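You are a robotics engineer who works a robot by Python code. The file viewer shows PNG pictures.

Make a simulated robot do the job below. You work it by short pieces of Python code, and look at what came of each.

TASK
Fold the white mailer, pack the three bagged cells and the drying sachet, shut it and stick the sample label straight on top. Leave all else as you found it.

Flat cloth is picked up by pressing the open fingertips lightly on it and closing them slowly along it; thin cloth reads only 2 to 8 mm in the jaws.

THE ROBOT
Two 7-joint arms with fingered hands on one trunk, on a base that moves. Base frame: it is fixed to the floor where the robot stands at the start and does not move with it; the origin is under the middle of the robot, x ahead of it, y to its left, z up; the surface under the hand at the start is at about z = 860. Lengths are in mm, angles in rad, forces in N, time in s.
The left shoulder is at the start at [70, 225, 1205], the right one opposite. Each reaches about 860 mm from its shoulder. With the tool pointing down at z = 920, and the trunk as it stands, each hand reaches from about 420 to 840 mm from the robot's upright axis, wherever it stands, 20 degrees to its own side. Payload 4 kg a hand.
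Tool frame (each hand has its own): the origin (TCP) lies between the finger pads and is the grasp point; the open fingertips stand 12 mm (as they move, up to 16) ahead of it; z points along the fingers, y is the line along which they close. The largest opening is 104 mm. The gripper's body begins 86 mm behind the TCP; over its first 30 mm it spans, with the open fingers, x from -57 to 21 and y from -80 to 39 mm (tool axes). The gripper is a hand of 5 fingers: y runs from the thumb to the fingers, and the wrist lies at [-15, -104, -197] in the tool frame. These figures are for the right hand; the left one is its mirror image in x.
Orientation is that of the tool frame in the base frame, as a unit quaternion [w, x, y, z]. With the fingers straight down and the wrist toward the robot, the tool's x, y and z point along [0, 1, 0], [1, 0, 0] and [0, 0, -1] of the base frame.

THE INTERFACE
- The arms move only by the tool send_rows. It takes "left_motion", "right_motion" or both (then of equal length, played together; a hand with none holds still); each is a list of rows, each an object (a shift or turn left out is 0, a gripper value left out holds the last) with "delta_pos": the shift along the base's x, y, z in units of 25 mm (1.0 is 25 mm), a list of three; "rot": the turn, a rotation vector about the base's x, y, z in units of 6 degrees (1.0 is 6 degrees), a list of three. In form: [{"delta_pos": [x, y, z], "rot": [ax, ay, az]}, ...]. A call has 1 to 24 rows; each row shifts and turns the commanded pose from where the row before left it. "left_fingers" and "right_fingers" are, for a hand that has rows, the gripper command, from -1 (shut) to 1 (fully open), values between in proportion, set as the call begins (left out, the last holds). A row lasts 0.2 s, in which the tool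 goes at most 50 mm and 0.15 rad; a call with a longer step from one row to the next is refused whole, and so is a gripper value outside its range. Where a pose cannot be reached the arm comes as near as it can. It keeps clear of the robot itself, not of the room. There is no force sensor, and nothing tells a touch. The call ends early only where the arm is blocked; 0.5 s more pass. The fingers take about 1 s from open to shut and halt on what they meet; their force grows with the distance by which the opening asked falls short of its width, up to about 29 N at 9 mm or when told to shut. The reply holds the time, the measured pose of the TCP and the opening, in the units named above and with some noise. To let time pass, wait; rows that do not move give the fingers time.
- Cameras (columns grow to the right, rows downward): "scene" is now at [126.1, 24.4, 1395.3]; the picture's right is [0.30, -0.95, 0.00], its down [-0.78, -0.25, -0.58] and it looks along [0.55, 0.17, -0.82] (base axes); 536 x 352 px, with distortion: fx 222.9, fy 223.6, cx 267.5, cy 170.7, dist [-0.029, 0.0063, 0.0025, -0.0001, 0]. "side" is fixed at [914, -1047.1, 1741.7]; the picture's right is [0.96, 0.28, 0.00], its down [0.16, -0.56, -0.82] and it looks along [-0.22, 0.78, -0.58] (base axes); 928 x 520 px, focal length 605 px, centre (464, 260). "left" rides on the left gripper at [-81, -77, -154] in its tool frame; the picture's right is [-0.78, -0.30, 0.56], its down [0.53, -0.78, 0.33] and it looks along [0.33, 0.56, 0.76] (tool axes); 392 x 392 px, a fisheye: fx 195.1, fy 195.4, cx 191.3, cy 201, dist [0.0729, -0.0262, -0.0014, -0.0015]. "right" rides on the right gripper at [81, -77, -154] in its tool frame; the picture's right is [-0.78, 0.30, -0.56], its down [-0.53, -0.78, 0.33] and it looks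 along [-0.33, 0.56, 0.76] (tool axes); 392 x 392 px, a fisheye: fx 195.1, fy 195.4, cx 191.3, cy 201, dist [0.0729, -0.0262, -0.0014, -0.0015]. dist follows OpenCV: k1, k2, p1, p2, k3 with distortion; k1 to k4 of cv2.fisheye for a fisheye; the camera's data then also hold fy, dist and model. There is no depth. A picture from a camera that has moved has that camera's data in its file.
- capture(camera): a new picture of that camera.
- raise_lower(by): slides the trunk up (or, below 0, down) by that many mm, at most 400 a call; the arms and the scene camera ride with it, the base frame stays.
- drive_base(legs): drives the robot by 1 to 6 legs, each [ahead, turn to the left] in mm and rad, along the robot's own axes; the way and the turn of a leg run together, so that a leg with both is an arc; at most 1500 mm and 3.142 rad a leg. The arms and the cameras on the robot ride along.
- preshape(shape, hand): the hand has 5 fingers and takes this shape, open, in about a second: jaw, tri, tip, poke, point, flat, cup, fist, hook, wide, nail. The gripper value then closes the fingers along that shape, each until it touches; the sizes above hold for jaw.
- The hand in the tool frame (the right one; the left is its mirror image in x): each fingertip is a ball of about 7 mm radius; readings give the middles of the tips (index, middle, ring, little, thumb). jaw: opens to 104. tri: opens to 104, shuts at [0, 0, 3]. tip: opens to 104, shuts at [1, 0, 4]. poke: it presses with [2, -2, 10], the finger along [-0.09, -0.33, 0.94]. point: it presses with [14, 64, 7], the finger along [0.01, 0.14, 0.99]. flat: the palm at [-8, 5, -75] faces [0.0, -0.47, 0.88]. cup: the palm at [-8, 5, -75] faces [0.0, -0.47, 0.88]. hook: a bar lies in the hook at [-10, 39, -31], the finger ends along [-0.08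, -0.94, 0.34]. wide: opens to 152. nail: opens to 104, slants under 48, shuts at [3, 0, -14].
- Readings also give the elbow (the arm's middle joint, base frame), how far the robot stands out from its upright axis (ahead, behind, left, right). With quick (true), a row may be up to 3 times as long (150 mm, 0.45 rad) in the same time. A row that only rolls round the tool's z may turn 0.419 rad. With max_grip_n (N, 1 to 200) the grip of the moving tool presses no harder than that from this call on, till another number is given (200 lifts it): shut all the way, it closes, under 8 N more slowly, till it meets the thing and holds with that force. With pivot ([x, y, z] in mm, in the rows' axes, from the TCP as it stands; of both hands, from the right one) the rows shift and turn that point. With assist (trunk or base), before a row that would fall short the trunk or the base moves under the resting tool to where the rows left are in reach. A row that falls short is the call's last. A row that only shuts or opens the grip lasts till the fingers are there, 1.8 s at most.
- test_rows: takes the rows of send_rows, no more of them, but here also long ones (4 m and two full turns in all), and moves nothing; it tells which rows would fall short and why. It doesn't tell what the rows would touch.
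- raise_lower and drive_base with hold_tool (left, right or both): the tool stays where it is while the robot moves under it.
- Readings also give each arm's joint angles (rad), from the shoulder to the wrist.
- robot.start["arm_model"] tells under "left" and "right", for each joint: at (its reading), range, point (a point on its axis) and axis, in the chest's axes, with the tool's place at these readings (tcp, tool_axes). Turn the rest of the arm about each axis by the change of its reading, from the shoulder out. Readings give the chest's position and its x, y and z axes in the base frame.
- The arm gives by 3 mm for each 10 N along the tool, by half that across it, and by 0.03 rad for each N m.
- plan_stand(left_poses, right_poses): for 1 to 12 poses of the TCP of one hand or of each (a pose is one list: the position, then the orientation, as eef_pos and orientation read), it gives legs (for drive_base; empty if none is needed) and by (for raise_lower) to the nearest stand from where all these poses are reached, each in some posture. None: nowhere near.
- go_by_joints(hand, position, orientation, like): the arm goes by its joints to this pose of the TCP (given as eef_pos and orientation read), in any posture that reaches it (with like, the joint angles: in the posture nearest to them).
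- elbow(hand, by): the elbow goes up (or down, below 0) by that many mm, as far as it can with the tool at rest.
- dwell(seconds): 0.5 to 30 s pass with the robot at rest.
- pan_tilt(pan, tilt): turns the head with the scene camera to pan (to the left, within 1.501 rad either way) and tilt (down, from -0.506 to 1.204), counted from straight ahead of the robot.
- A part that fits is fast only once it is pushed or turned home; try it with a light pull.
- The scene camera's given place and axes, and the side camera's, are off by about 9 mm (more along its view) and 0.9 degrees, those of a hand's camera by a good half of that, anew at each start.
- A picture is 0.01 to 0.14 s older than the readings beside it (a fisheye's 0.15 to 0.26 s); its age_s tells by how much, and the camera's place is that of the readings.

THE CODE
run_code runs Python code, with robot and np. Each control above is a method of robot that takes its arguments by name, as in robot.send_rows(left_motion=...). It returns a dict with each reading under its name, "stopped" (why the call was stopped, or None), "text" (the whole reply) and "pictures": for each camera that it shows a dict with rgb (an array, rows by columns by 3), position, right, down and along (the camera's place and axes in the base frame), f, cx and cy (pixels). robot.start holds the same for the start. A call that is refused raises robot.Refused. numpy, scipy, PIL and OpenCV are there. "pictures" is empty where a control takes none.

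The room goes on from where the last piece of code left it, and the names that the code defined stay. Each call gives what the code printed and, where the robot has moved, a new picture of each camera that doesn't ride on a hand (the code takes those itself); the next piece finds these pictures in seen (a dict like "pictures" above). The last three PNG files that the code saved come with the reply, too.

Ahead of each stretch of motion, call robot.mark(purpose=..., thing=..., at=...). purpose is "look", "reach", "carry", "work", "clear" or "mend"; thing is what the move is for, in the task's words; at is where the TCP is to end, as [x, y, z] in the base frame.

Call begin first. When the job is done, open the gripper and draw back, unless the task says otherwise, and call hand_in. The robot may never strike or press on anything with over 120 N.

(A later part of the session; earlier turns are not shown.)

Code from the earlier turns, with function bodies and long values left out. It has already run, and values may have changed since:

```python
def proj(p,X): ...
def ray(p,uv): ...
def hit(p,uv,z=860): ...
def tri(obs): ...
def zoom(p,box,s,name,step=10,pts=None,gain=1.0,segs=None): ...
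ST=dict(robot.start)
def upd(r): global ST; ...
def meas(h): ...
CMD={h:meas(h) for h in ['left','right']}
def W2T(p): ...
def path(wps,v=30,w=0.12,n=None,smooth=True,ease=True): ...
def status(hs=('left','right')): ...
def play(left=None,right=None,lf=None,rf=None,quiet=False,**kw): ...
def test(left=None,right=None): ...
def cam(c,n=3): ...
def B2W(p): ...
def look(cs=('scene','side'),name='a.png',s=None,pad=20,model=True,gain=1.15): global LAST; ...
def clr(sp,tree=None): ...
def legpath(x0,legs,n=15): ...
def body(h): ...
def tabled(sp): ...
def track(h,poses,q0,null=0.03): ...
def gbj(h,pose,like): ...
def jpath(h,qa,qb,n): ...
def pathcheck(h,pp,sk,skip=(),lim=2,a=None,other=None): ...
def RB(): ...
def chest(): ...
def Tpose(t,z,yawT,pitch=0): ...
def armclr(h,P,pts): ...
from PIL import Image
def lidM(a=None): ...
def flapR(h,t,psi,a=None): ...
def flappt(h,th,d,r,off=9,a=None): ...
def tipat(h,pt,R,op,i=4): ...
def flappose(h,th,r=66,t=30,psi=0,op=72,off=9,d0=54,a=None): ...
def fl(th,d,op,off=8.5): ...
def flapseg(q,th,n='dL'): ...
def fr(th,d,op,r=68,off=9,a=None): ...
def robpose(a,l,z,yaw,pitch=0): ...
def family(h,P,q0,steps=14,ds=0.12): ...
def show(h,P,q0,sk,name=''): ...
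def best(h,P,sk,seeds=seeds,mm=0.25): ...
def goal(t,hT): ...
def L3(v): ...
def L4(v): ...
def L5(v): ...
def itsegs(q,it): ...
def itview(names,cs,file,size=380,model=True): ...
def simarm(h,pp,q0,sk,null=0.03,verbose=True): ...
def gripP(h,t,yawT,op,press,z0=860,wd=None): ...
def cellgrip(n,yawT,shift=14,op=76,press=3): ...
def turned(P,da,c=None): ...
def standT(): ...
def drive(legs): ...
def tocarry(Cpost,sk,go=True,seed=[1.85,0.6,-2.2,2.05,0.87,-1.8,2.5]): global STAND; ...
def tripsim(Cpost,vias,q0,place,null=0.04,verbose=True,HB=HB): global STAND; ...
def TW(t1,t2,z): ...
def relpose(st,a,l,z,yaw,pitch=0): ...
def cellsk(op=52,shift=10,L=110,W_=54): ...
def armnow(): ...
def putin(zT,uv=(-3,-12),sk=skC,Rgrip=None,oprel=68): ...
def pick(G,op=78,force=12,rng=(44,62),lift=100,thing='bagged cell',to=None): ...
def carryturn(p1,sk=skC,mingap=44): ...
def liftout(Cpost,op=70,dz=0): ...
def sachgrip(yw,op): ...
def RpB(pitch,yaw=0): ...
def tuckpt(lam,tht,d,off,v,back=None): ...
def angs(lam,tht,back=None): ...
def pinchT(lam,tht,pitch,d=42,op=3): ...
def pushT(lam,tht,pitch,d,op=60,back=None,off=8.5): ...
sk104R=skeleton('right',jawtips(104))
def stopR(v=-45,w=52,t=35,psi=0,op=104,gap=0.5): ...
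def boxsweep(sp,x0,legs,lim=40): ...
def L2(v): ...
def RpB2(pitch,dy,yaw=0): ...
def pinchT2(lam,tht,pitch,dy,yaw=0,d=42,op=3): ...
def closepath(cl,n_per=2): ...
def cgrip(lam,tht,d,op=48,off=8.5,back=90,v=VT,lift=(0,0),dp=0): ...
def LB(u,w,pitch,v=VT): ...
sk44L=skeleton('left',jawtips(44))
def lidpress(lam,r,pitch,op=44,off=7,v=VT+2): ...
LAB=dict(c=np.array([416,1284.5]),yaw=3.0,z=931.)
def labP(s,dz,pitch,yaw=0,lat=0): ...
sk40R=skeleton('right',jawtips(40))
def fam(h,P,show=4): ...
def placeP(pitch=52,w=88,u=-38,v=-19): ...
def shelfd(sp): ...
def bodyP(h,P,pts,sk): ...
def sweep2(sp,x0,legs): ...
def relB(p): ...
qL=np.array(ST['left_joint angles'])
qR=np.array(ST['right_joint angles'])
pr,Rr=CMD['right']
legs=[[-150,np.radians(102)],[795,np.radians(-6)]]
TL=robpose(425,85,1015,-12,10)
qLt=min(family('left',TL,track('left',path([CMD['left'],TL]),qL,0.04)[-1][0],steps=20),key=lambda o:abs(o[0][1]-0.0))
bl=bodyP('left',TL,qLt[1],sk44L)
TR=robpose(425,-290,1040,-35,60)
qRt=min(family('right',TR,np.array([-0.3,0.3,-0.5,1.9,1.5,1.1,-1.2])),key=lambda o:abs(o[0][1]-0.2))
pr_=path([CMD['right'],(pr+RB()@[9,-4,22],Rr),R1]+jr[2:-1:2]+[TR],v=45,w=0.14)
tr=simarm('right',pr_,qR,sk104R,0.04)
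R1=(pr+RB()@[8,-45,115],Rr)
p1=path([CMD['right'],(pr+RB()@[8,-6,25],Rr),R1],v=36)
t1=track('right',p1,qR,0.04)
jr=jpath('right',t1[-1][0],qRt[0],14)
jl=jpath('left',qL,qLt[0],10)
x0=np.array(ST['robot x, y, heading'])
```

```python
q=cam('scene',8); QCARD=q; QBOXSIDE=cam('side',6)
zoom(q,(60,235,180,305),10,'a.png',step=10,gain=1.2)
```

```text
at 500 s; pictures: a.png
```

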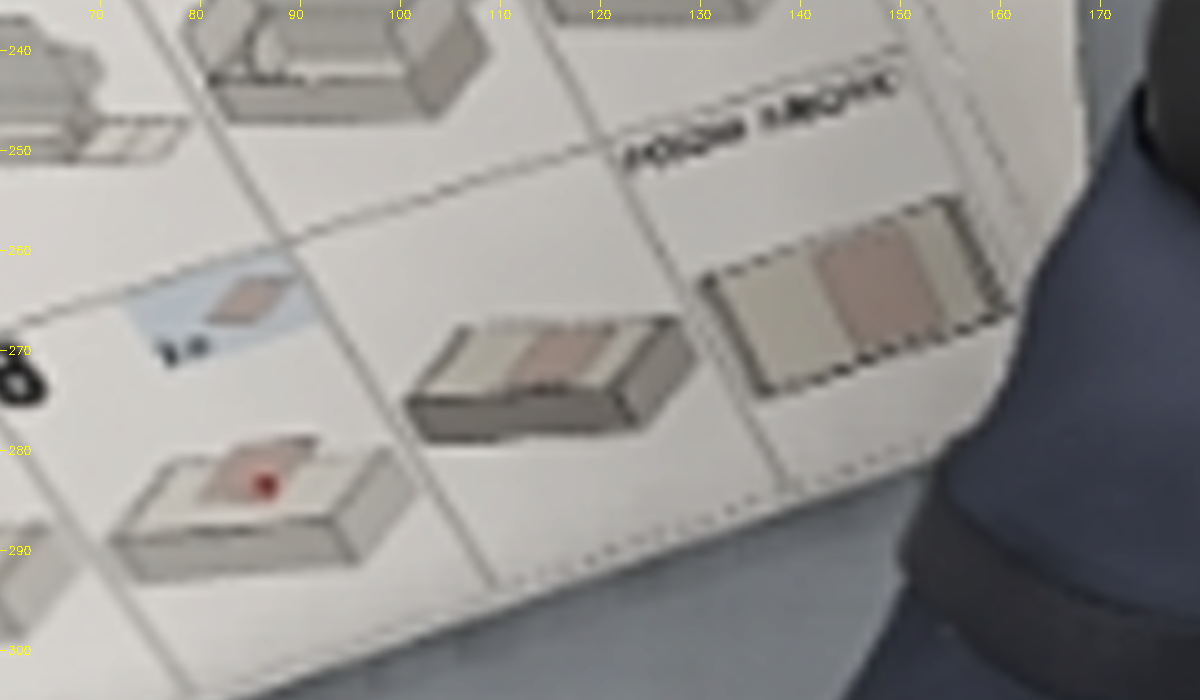

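```python
legs=[[-150,np.radians(102)],[790,np.radians(-6)]]
Pk=labP(17,0,62)
robot.mark(purpose='reach',thing='sample label',at=Pk[0].round().tolist())
drive(legs)
r=upd(robot.pan_tilt(pan=-0.95,tilt=0.8))
status()
for h in ('left','right'): print(h,clr(body(h)),shelfd(body(h)).min())
```

```text
drive None (array([-281.026, 1021.034]), np.float64(75.09254265501596)) t 508.8
left T [-254.7 1449.3 1014.8] err [-0.7 -0.6 -0.5] rot [0. 0. 0.] gap 44.2 elbowT [-509. 1106. 1076.] q [-0.18  0.08 -0.41  2.21 -0.16 -1.21  0.21]
right T [ 109.9 1353.  1039.3] err [ 1.9 -1.   0.1] rot [-0.  0.  0.] gap 44.3 elbowT [ -16.  898. 1104.] q [-0.45  0.2  -0.32  1.94  1.39  1.01 -1.36]
left (555.3, 7) 57.85659062206278
right (143.8, 9) 398.6751303978556
at 510 s; pictures: scene, side
```

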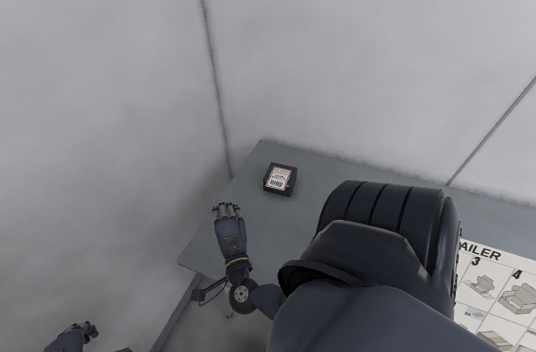

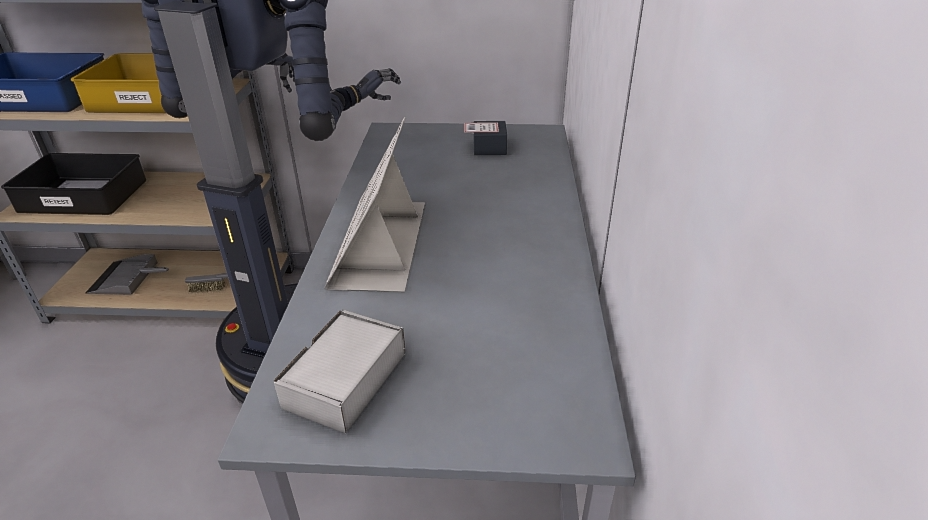

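```python
qa=cam('scene',6); qb=cam('right',4); qc=cam('side',6)
def labcorners(L=None,hw=41,hl=58):
    L=L or LAB; c,s_=np.cos(np.radians(L['yaw'])),np.sin(np.radians(L['yaw']))
    return np.array([TW(*(L['c']+np.array([c,s_])*a+np.array([-s_,c])*b),L['z']) for a,b in ((-hl,-hw),(hl,-hw),(hl,hw),(-hl,hw))])
cs=labcorners(); cl=np.vstack([cs,cs[:1]])
zoom(qa,(250,152,310,204),16,'a.png',step=5,gain=1.2,pts=proj(qa,cs))
pb=proj(qb,cs); print(pb)
c_=pb.mean(0); zoom(qb,(0,0,392,392),2.4,'b.png',step=20,gain=1.1,pts=pb)
```

```text
[[235.174 313.579]
 [234.412 300.5  ]
 [209.843 284.683]
 [204.38  293.763]]
at 510 s; pictures: a.png, b.png
```

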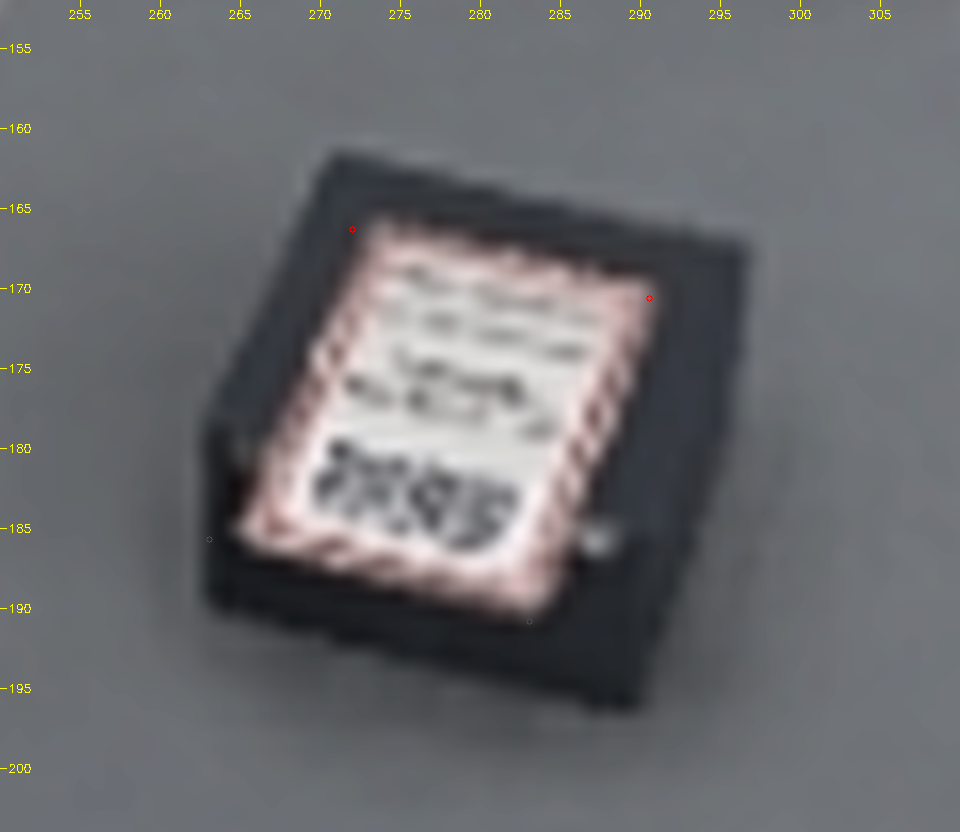

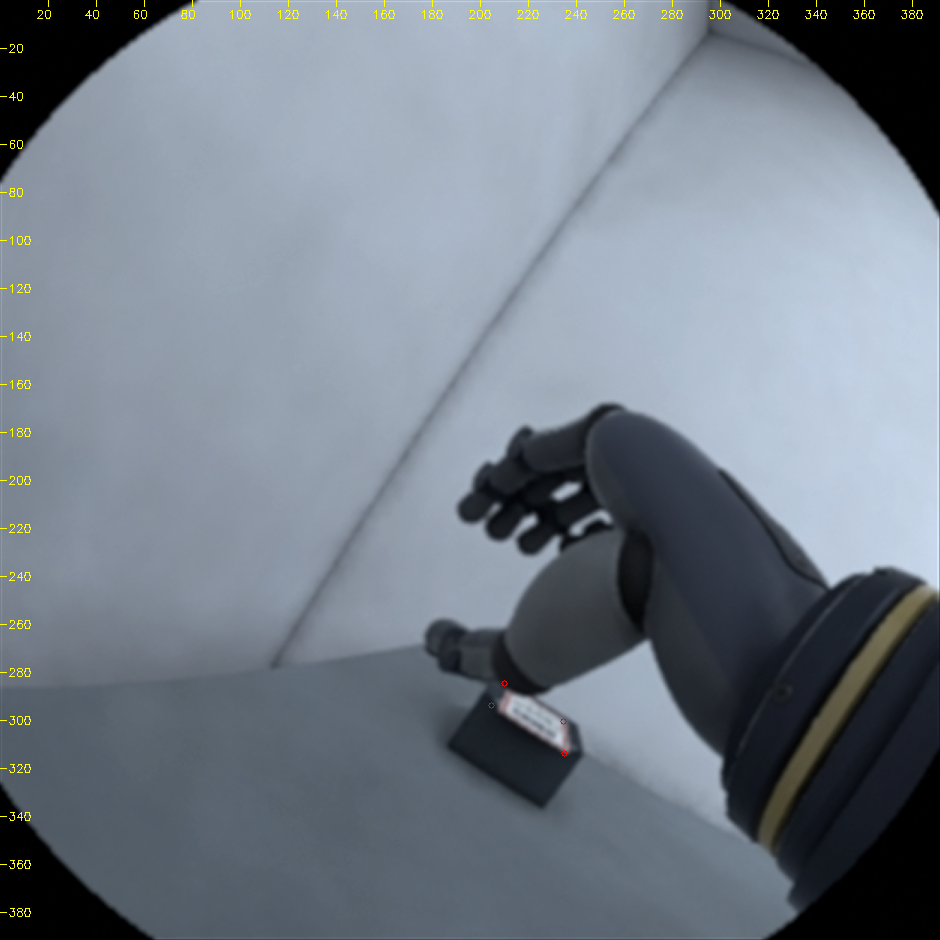

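```python
zoom(qb,(178,272,252,342),13,'a.png',step=5,gain=1.5,pts=pb)
# near-right, far-right, far-left, near-left
sc_uv=[(283.7,190.9),(291.6,169.6),(273.1,165.4),(264.6,185.9)]
sd_uv=[(463.5,132.3),(498.6,131.6),(497.6,122),(463.3,122.3)]
for a,b in zip(sc_uv,sd_uv):
    X,e=tri([(qa,a),(qc,b)]); print(W2T(X).round(1),np.round(e,1),W2T(hit(qa,a,931)).round(1))
```

```text
[ 360.2 1237.9  931.5] [0. 0.] [ 360.7 1238.   931. ]
[ 477.2 1242.5  934.7] [1.9 1.9] [ 483.4 1244.3  931. ]
[ 473.1 1324.   934.3] [1.8 1.8] [ 478.7 1326.1  931. ]
[ 355.1 1315.4  933.9] [0.3 0.3] [ 357.1 1316.2  931. ]
at 510 s; pictures: a.png
```

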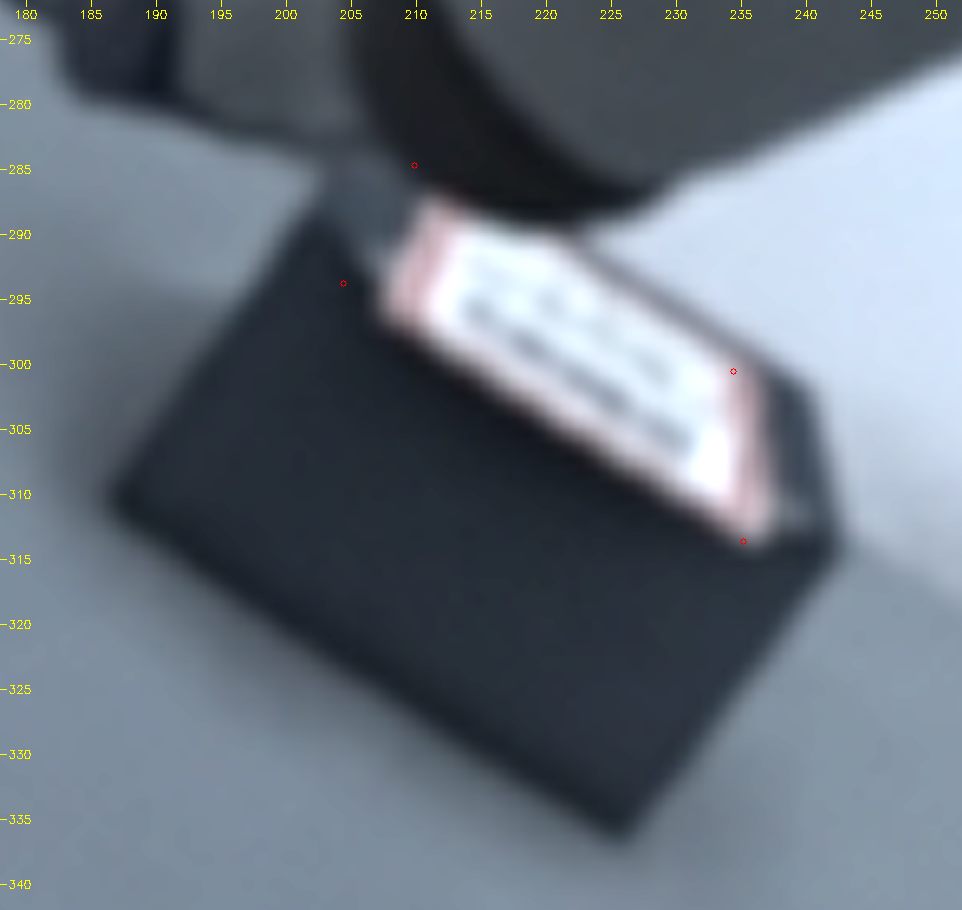

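```python
LAB=dict(c=np.array([416.4,1280.]),yaw=3.2,z=932.)
PRE=labP(-45,4,62)
qR=np.array(ST['right_joint angles'])
wp=[CMD['right'],Tpose((225,1312),985,20,61),PRE]
pp=path(wp,v=36,w=0.12); print(len(pp))
full=pp+path([PRE,labP(17,0,62)],v=12)
tr=simarm('right',full,qR,sk40R,0.04); print([x[0].round(2).tolist() for x in tr[::4]])
print([round(tabled(bodyP('right',P,x[3],sk40R)).min()) for P,x in zip(full,tr)])
r=test(right=full)
```

```text
8
rows 15 err 0.0 margin 0.57 armclr 127.2 @ 14 handclr 297.1 @ 4 end q [-0.07  0.24  0.08  1.16  1.46  1.2  -1.01] elbow [  33. 1007. 1084.]
[[-0.44, 0.2, -0.3, 1.91, 1.39, 1.04, -1.34], [-0.31, 0.17, -0.11, 1.6, 1.43, 1.2, -1.19], [-0.15, 0.17, 0.02, 1.29, 1.45, 1.29, -1.08], [-0.09, 0.22, 0.06, 1.2, 1.46, 1.23, -1.03]]
[138, 125, 109, 94, 78, 61, 44, 35, 34, 34, 33, 32, 32, 31, 31]
every row is in reach
right fingertips at the last pose, as now bent (base frame): [[419.0, 795.0, 956.0], [423.0, 779.0, 956.0], [425.0, 762.0, 959.0], [419.0, 745.0, 965.0], [393.0, 782.0, 905.0]]
at 510 s; pictures: scene, side
```

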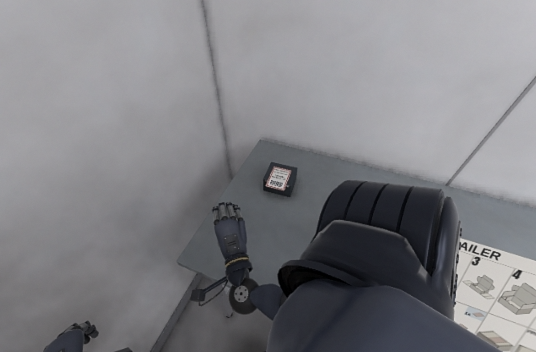

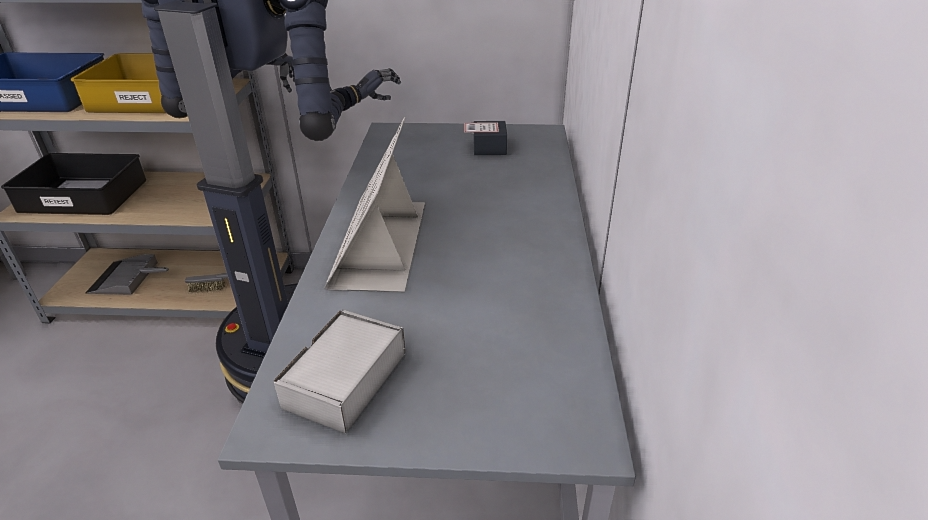

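```python
robot.mark(purpose='reach',thing='sample label',at=labP(17,0,65)[0].round().tolist())
r=upd(robot.preshape(shape='tri',hand='right')); print(ST['right_fingertips'],ST['right_finger_gap'])
PRE=labP(-42,4,65)
pp=path([CMD['right'],Tpose((225,1312),985,20,63),PRE],v=36,w=0.12)
play(right=pp,rf=2*34/104-1)
print(ST['right_fingertips'])
qb=cam('right',4); cs=labcorners(hw=39.5,hl=58.5); pb=proj(qb,cs); print(pb)
zoom(qb,(110,140,310,320),5.2,'a.png',step=10,gain=1.3,pts=pb)
qa=cam('scene',4); zoom(qa,(230,150,310,240),10,'b.png',step=5,gain=1.2,pts=proj(qa,cs))
```

```text
[[8.8, 54.3, 3.9], [-8.4, 58.7, 3.6], [-26.2, -7.5, -53.9], [-37.9, -8.0, -57.5], [0.8, -58.8, 2.1]] 98.3
["right joints allow a turn about the tool's z of: [2.618, -2.094]"]
t 513.5 rows 8
right T [ 315.  1274.6  936.9] err [-1.5  0.2  0.9] rot [0.2 0.3 0.2] gap 33.2 elbowT [  16.  989. 1083.] q [-0.14  0.21 -0.04  1.25  1.45  1.36 -1.03]
[[9.2, 24.0, 3.9], [-8.4, 24.1, 3.6], [-25.0, -7.1, -54.7], [-36.7, -8.0, -61.9], [-0.3, -25.6, 2.6]]
[[203.229 246.399]
 [175.529 230.391]
 [138.906 207.981]
 [151.464 215.442]]
at 513 s; pictures: scene, side, a.png, b.png
```

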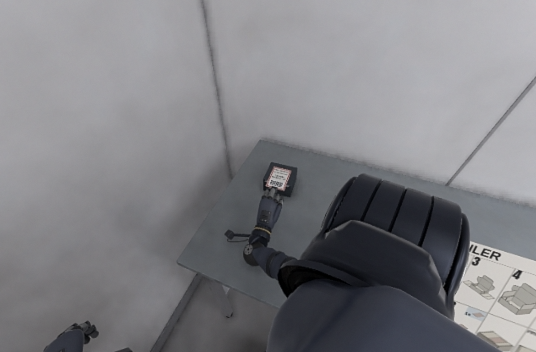

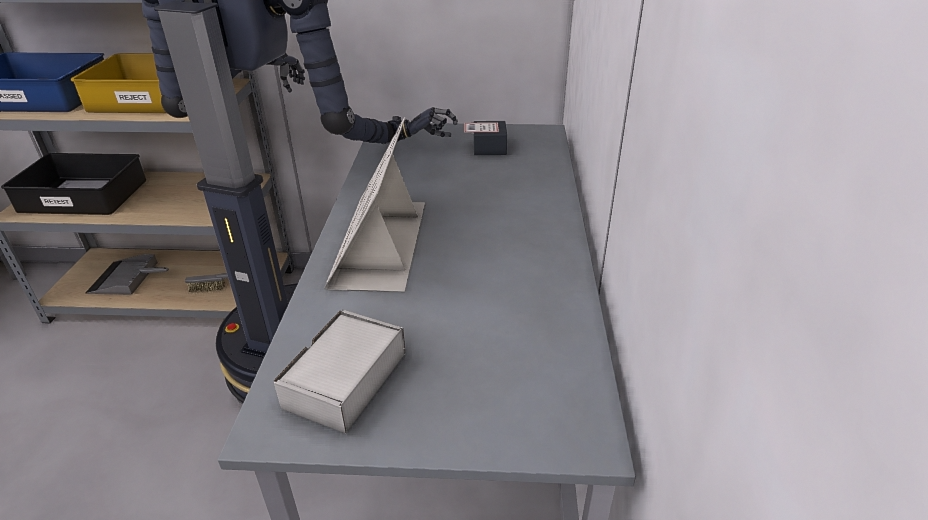

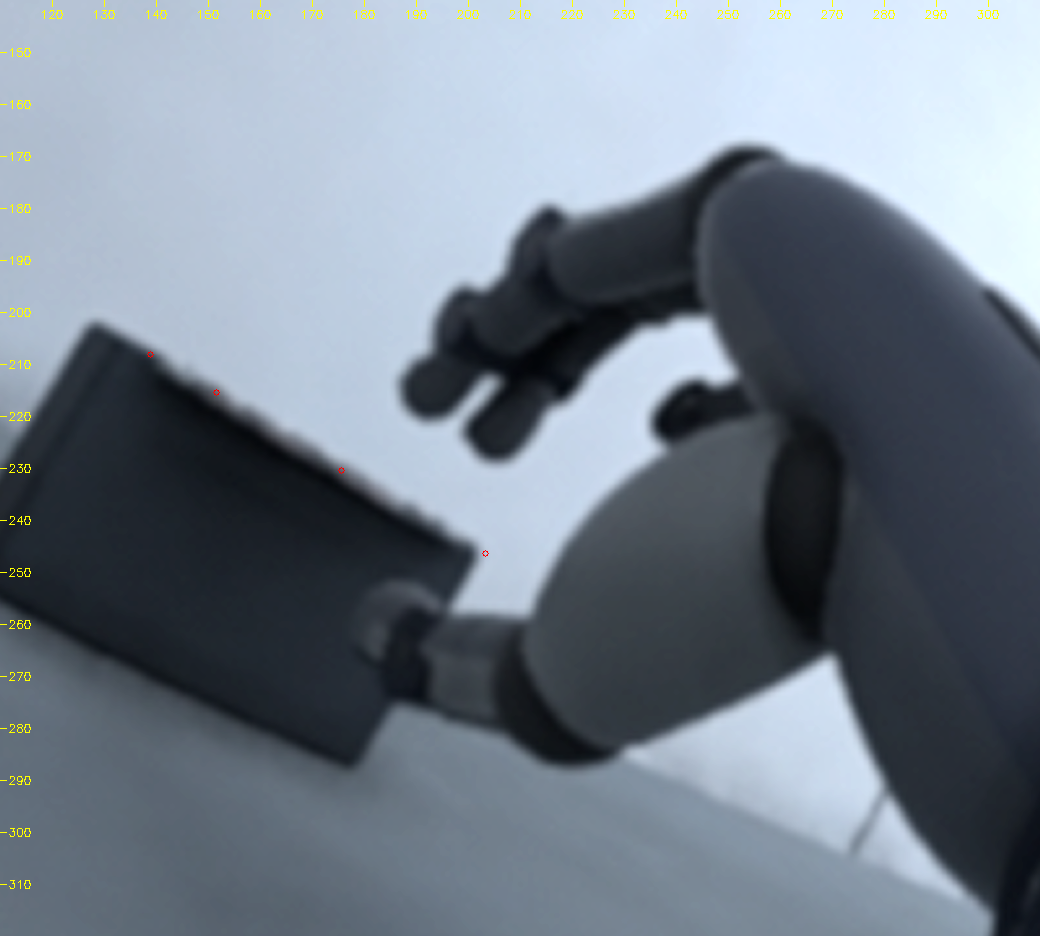

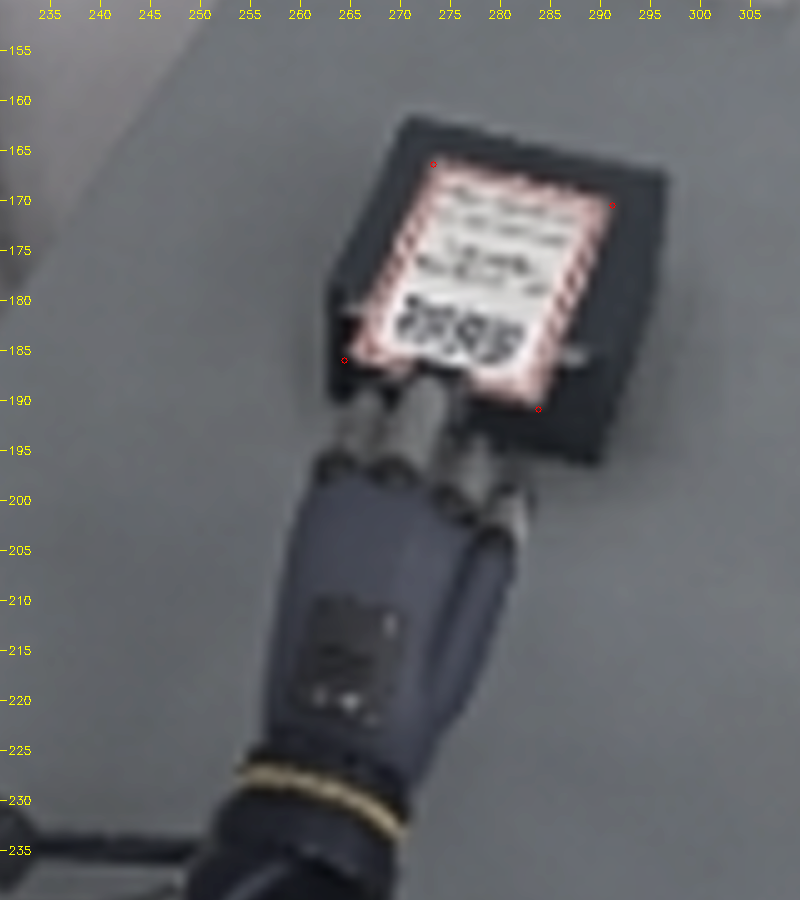

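```python
print('disp foot right',W2T(hit(qb,(177.5,287.5),860)).round(1))
for a,b in (((283.9,190.6),(201.3,245.2)),):
    X,e=tri([(qa,a),(qb,b)]); print(W2T(X).round(1),np.round(e,1))
d=ray(qb,(165,224)); o=np.array(qb['position']); print('cam',W2T(o).round(1), 'z at 200mm',(o+d*200)[2], (o+ray(qb,(190,239.2))*230)[2])
```

```text
disp foot right [ 393.5 1222.4  860. ]
[ 362.8 1238.4  931.7] [0.9 0.9]
cam [ 132.  1352.6  931. ] z at 200mm 931.6289747618952 931.405863394308
at 513 s; pictures: none, as the robot has not moved
```

```python
LAB['z']=931.5
Pk=labP(16.5,1.3,65)
pp=path([CMD['right'],labP(-5,2,65),Pk],v=16)
play(right=pp,quiet=True)
play(right=[Pk,Pk,Pk],rf=-1,max_grip_n=20)
print(ST['right_fingertips'])
qb=cam('right',4); cs=labcorners(hw=39.5,hl=58.5); pb=proj(qb,cs)
zoom(qb,(110,140,310,320),5.2,'a.png',step=10,gain=1.3,pts=pb)
qa=cam('scene',4); qc=cam('side',4)
a=zoom(qa,(245,150,310,215),10,None,step=5,gain=1.2,pts=proj(qa,cs)); b=zoom(qc,(435,100,520,165),10,None,step=5,gain=1.2,pts=proj(qc,cs))
Image.fromarray(np.hstack([a,b])).save('b.png')
```

```text
["right joints allow a turn about the tool's z of: [3.491, -2.094]"]
["right joints allow a turn about the tool's z of: [3.491, -2.094]"]
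t 517.2 rows 3
right T [ 374.9 1277.5  936.3] err [-0.  -0.2  3.5] rot [ 0.1 -0.1  0.2] gap 3.2 elbowT [  49. 1006. 1089.] q [-0.05  0.3  -0.02  1.11  1.49  1.3  -0.96]
[[8.6, 9.4, 4.0], [-9.7, 9.3, 3.8], [-24.9, -7.0, -61.0], [-36.2, -8.2, -67.6], [-0.6, -1.6, 0.8]]
at 517 s; pictures: scene, side, a.png, b.png
```

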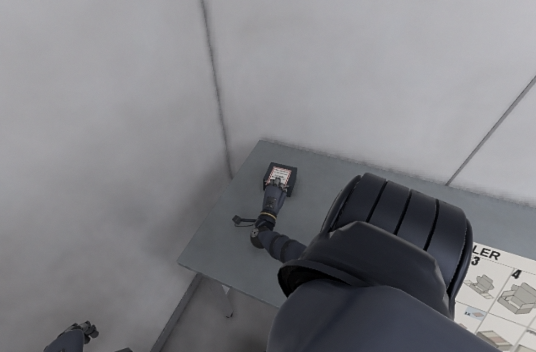

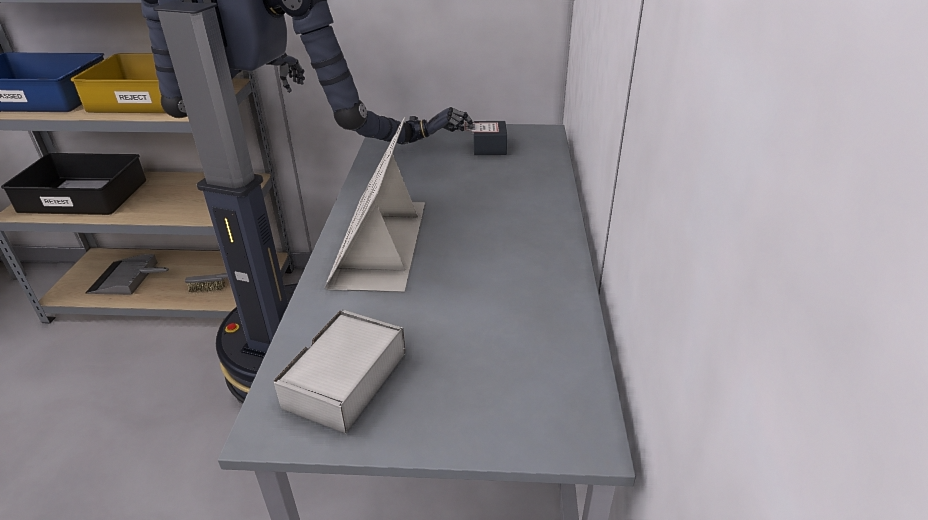

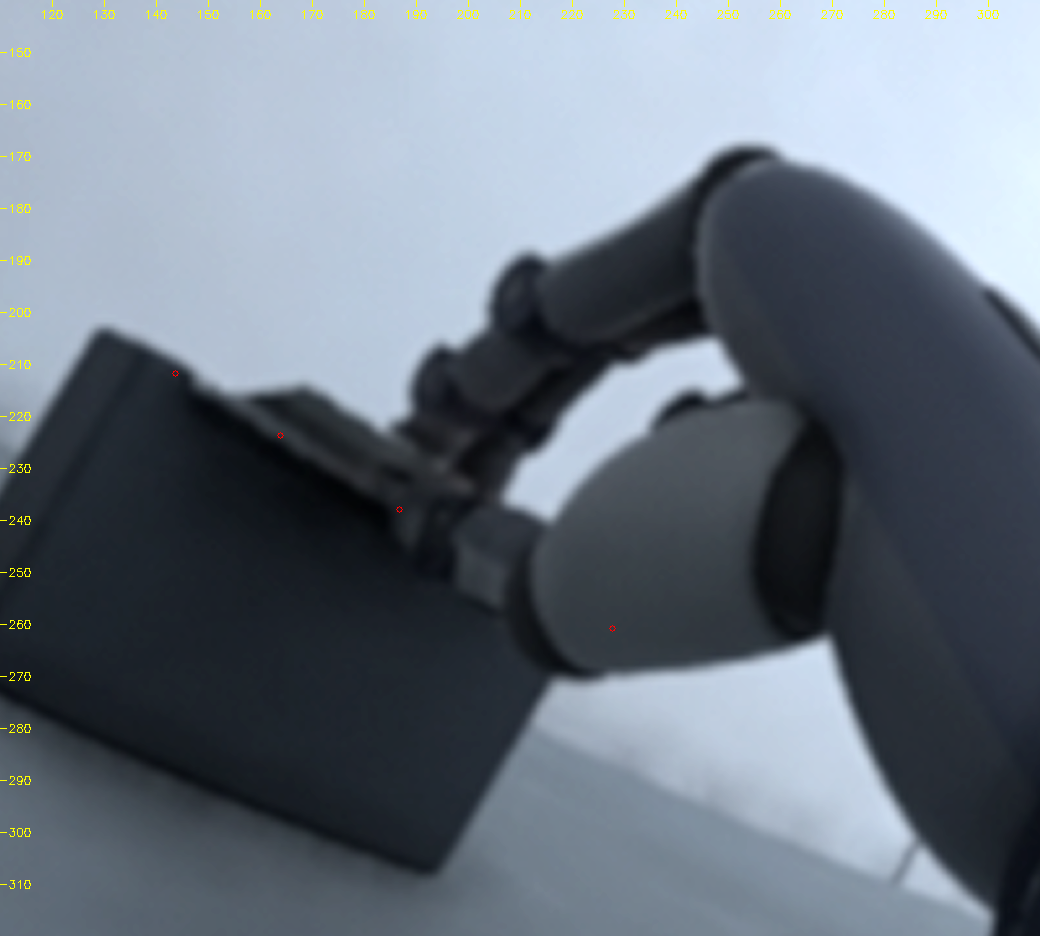

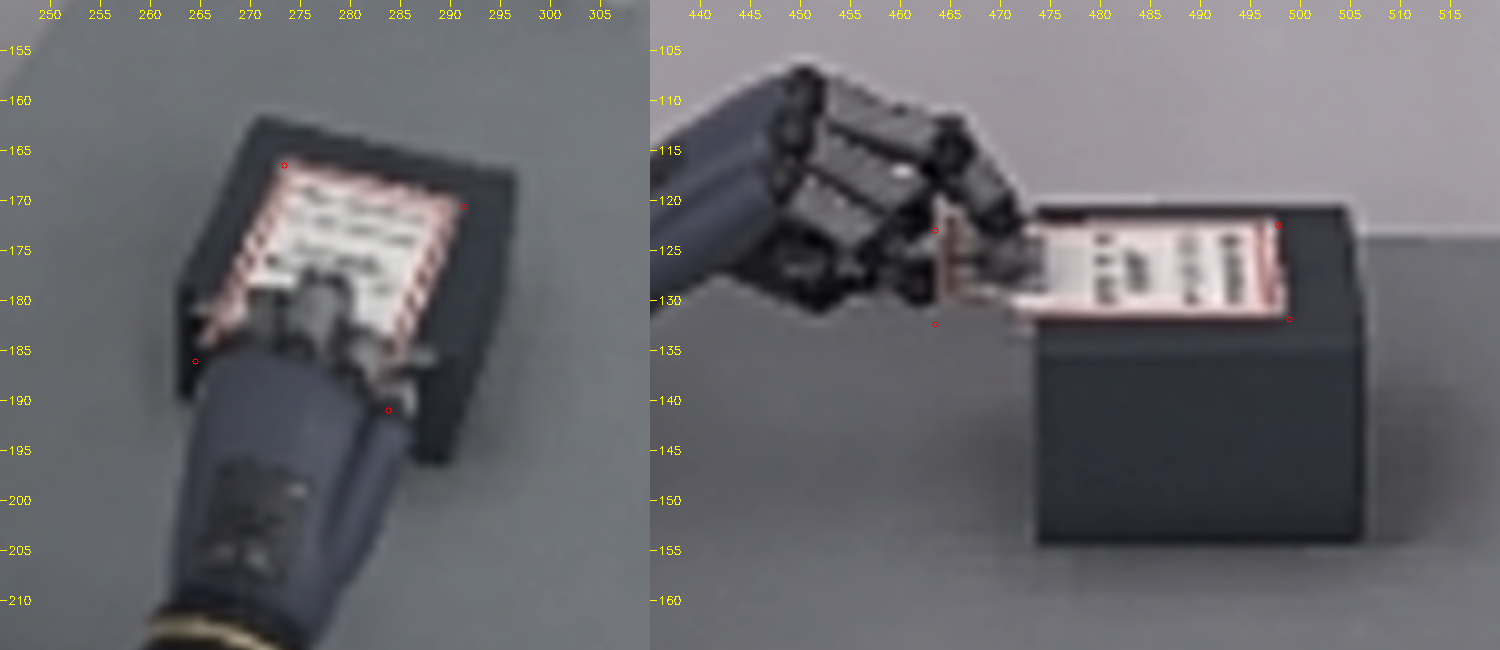

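```python
pp=[labP(16.5+a,1.3+b,65) for a,b in ((0.5,4),(2,11),(5,20),(8,30),(11,41),(14,52),(17,64),(18,76),(17,86))]
robot.mark(purpose='carry',thing='sample label (peel off the dispenser)',at=pp[-1][0].round().tolist())
r=test(right=pp)
play(right=pp)
print(ST['right_fingertips'])
qb=cam('right',4)
zoom(qb,(70,140,310,340),4.5,'a.png',step=10,gain=1.3)
qa=cam('scene',4); qc=cam('side',4)
a=zoom(qa,(245,135,310,205),10,None,step=5,gain=1.2,pts=proj(qa,cs)); b=zoom(qc,(435,90,520,160),10,None,step=5,gain=1.2,pts=proj(qc,cs))
Image.fromarray(np.hstack([a,b])).save('b.png')
```

```text
every row is in reach
right fingertips at the last pose, as now bent (base frame): [[425.0, 799.0, 1026.0], [430.0, 782.0, 1026.0], [371.0, 749.0, 1039.0], [368.0, 737.0, 1040.0], [420.0, 789.0, 1017.0]]
["right joints allow a turn about the tool's z of: [3.665, -1.92]"]
t 519.5 rows 9
right T [ 392.  1277.6 1019.4] err [ 0.1 -1.   0.6] rot [0.1 0.4 0.2] gap 0.7 elbowT [  55.  973. 1093.] q [-0.16  0.34  0.08  1.48  1.62  1.21 -1.25]
[[8.8, 7.1, 3.9], [-8.2, 6.8, 3.9], [-24.3, -5.1, -65.4], [-36.8, -4.1, -71.0], [0.4, -3.4, 0.5]]
at 519 s; pictures: scene, side, a.png, b.png
```

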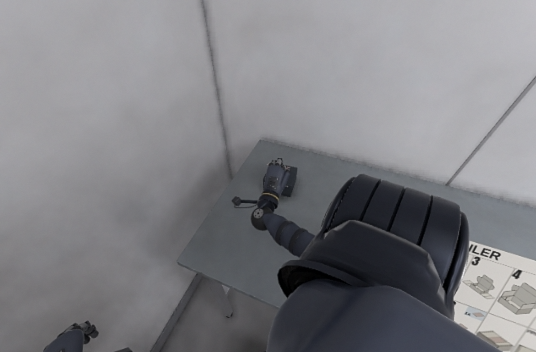

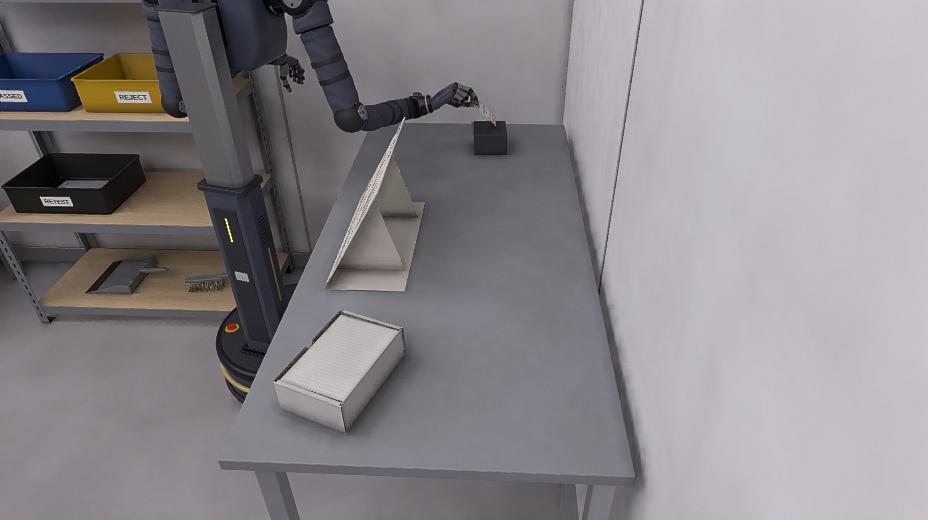

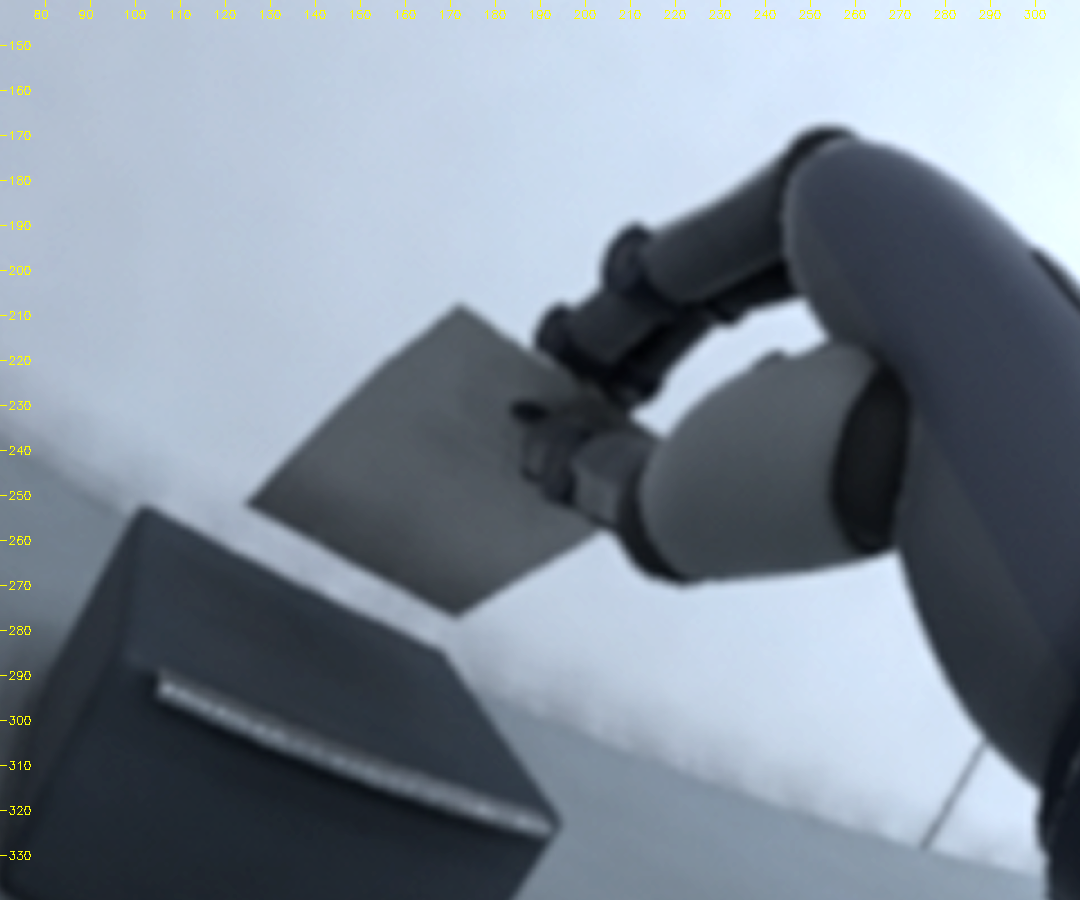

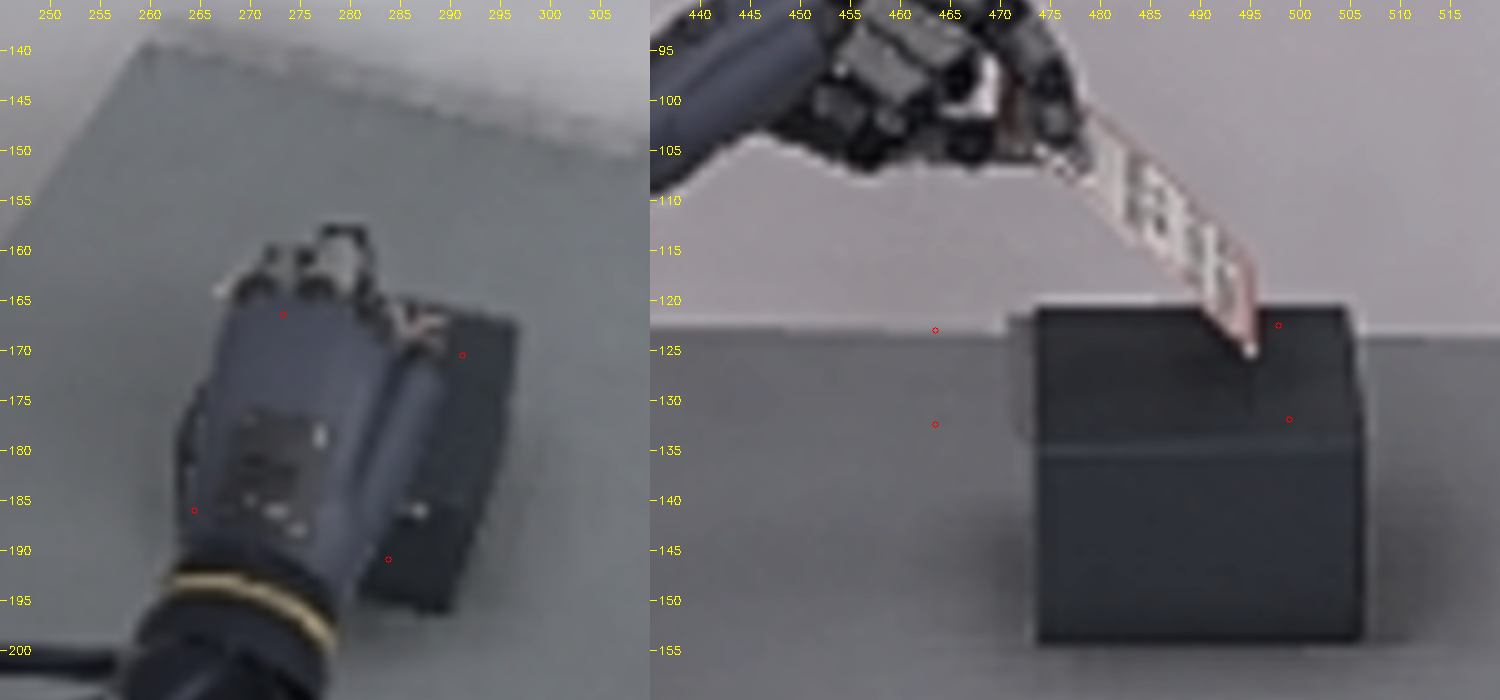

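```python
p,R=meas('right')
obs={'far-left':((124.6,251.3),(495.2,115.8)),'far-right':((171.3,277.3),(495.2,125.6)),'near-left':((172.3,207.2),None)}
for k,(a,b) in obs.items():
    if b is not None:
        X,e=tri([(qb,a),(qc,b)]); print(k,((X-p)@R).round(1),W2T(X).round(1),np.round(e,1))
def labsph(P):
    pts=np.array([[x,-0.3*max(z,0)-0.0,z] for x in (-38,-19,0,19,38) for z in (-15,10,35,60,80,97)]); return np.c_[pts@P[1].T+P[0],np.full(len(pts),6),np.full(len(pts),0)]
x0=np.array(ST['robot x, y, heading']); qR=np.array(ST['right_joint angles'])
TR2=robpose(450,-205,1050,-35,66)
pp=path([CMD['right'],Tpose((250,1345),1045,18,65),TR2],v=36,w=0.1)
tr=simarm('right',pp,qR,sk40R,0.04); print(relB(tr[-1][3][3]))
legs=[[-905,np.radians(8)],[185,np.radians(-69)]]
lp=legpath(x0,legs); print([(W2T([e[0],e[1],0])[:2].round(),round(np.degrees(e[2])-12.57)) for e in lp[[15,-1]]])
br=np.vstack([bodyP('right',TR2,tr[-1][3],sk40R),labsph(TR2)]); bl=body('left')
print(sweep2(br,x0,legs)); print(sweep2(bl,x0,legs)); print((np.linalg.norm(bl[:,None,:3]-br[None,:,:3],axis=2)-bl[:,3,None]-br[None,:,3]).min())
```

```text
far-left [ 38.3 -26.3  94. ] [ 463.2 1320.3  955.3] [1. 1.]
far-right [-37.  -30.2  92. ] [ 464.3 1245.   952.6] [0.4 0.4]
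rows 12 err 0.0 margin 0.49 armclr 98.5 @ 0 handclr 311.4 @ 0 end q [-0.27  0.09 -0.53  1.76  1.23  1.18 -1.38] elbow [ -42.  953. 1083.]
[  -3. -246. 1083.]
[(array([-452.,  133.]), 83), (array([-337.,  264.]), 14)]
((24.0, 0, array([-411.,  221.]), 46), 'shelf', 283, 'table', 118, [])
((63.4, 2, array([-337.,  264.]), 14), 'shelf', 57, 'table', 139, [])
83.76605515930969
at 519 s; pictures: none, as the robot has not moved
```

```python
for legs in ([[-990,np.radians(5)],[60,np.radians(-45)],[160,np.radians(-23)]],[[-1000,np.radians(4)],[215,np.radians(-68)]],[[-950,np.radians(4)],[0,np.radians(-40)],[150,np.radians(-28)]]):
    lp=legpath(x0,legs); print([(W2T([e[0],e[1],0])[:2].round(),round(np.degrees(e[2])-12.57)) for e in lp[15::15]], 'leg dist',round(min(np.linalg.norm(W2T([e[0],e[1],0])[:2]-[60,45]) for e in lp)))
    print('  ',sweep2(br,x0,legs)); print('  ',sweep2(bl,x0,legs))
for st in [(-335,190,11,1405),(-340,220,12,1405)]:
    STAND=st; print(st)
    for pit,w in ((66,140),(75,88),(60,88)):
        P=placeP(pit,w,-38,-18); f=family('right',P,np.array([-0.2,0.3,-0.7,1.6,1.6,1.2,-1.3])); b=max(f,key=lambda o:o[2]); print('  R',pit,b[0].round(2),round(b[2],2),'table',tabled(bodyP('right',P,b[1],sk40R)).min().round())
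    for yaw,pit in ((-45,15),(-70,15),(-30,10)):
        P=(B2W([30,-5,82]),RpB(pit,yaw)); f=family('left',P,np.array([0.6,0.3,-1.0,1.2,0,-1.2,0.8])); 
        if not f: print('  L none',yaw); continue
        print('  L',yaw,[(o[0].round(2).tolist(),armclr('left',P,o[1])) for o in f[::max(1,len(f)//3)]])
STAND=None
```

```text
[(array([-494.,   54.]), 80), (array([-462.,  104.]), 35), (array([-317.,  167.]), 12)] leg dist 396
   ((138.5, 0, array([-480.,   87.]), 53), 'shelf', 287, 'table', 118, [])
   ((104.2, 3, array([-317.,  167.]), 12), 'shelf', 57, 'table', 139, [])
[(array([-504.,   46.]), 79), (array([-361.,  190.]), 11)] leg dist 446
   ((110.7, 0, array([-469.,  124.]), 52), 'shelf', 288, 'table', 118, [])
   ((114.2, 3, array([-361.,  190.]), 11), 'shelf', 57, 'table', 139, [])
[(array([-493.,   95.]), 79), (array([-493.,   95.]), 39), (array([-359.,  158.]), 11)] leg dist 434
   ((142.0, 0, array([-493.,   95.]), 55), 'shelf', 287, 'table', 118, [])
   ((136.5, 3, array([-359.,  158.]), 11), 'shelf', 57, 'table', 139, [])
(-335, 190, 11, 1405)
  R 66 [ 0.03  0.07 -0.94  1.39  1.39  1.52 -1.33] 0.47 table 103.0
  R 75 [ 0.11 -0.03 -0.96  0.93  1.27  1.67 -1.02] 0.34 table 26.0
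  R 60 [ 0.03  0.04 -0.92  1.26  1.46  1.49 -1.23] 0.44 table 55.0
  L -45 [([1.25, 0.11, -2.09, 1.1, 2.83, -0.18, -1.46], 109.2), ([1.04, 0.18, -1.69, 1.1, 1.87, -0.35, -0.85], 106.7), ([0.61, 0.04, -0.83, 1.1, 1.13, -0.84, -0.91], 118.5)]
  L -70 [([1.18, -0.05, -2.03, 0.63, 2.83, -0.82, -1.78], 91.4), ([0.98, -0.03, -1.37, 0.63, 2.04, -0.96, -1.57], 90.9), ([0.78, -0.16, -0.61, 0.63, 1.26, -1.21, -1.54], 100.6)]
  L -30 [([1.4, 0.0, -2.34, 1.23, -0.03, -0.15, 1.84], 145.6), ([1.21, 0.13, -1.99, 1.23, 0.81, -0.26, 0.65], 137.9), ([0.66, 0.1, -1.05, 1.23, 0.79, -0.72, -0.24], 147.1)]
(-340, 220, 12, 1405)
  R 66 [-0.01  0.15 -0.9   1.47  1.41  1.5  -1.32] 0.51 table 103.0
  R 75 [ 0.03  0.02 -0.81  1.02  1.16  1.58 -0.99] 0.42 table 26.0
  R 60 [-0.    0.12 -0.89  1.34  1.48  1.47 -1.23] 0.52 table 55.0
  L -45 [([1.24, -0.0, -2.1, 1.0, 2.83, -0.2, -1.42], 109.6), ([1.08, 0.06, -1.78, 1.0, 2.0, -0.32, -0.89], 107.0), ([0.73, 0.01, -1.08, 1.0, 1.28, -0.69, -0.84], 113.5), ([0.47, -0.3, -0.32, 1.0, 0.69, -1.05, -1.15], 125.6)]
  L -70 [([1.13, -0.21, -2.03, 0.41, 2.83, -0.9, -1.77], 96.0), ([1.02, -0.19, -1.47, 0.41, 2.18, -0.97, -1.65], 95.5), ([0.89, -0.24, -0.83, 0.41, 1.5, -1.11, -1.61], 99.3), ([0.83, -0.36, -0.17, 0.41, 0.84, -1.24, -1.67], 104.7)]
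  L -30 [([1.39, -0.11, -2.37, 1.13, 0.04, -0.12, 1.83], 146.7), ([1.26, -0.01, -2.09, 1.13, 0.8, -0.21, 0.79], 139.9), ([0.81, 0.05, -1.32, 1.13, 0.85, -0.59, -0.06], 140.6), ([0.4, -0.29, -0.44, 1.13, 0.43, -0.95, -0.71], 162.0)]
at 519 s; pictures: none, as the robot has not moved
```

```python
legs=[[-985,np.radians(3.5)],[225,np.radians(-72)]]
lp=legpath(x0,legs); print([(W2T([e[0],e[1],0])[:2].round(),round(np.degrees(e[2])-12.57)) for e in lp[15::15]])
print('  ',sweep2(br,x0,legs)); print('  ',sweep2(bl,x0,legs))
robot.mark(purpose='carry',thing='sample label',at=B2W([-20,-18,160]).round().tolist())
play(right=pp)
br=np.vstack([body('right'),labsph(meas('right'))]); s=sweep2(br,x0,legs); print(s)
qb=cam('right',3); zoom(qb,(70,140,310,340),4.5,'a.png',step=10,gain=1.3)
```

```text
[(array([-505.,   62.]), 79), (array([-350.,  205.]), 7)]
   ((101.9, 0, array([-466.,  142.]), 50), 'shelf', 288, 'table', 118, [])
   ((108.3, 3, array([-365.,  202.]), 11), 'shelf', 57, 'table', 139, [])
["right joints allow a turn about the tool's z of: [1.047, -1.92]"]
t 522.3 rows 12
right T [  31.1 1402.9 1049.1] err [-1.8 -0.3 -0.9] rot [-0.3  0.1  0. ] gap 0.8 elbowT [   2.  970. 1084.] q [-0.19  0.22 -0.68  1.77  1.38  1.34 -1.43]
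((102.6, 0, array([-466.,  142.]), 50), 'shelf', 287, 'table', 117, [])
at 522 s; pictures: scene, side, a.png
```

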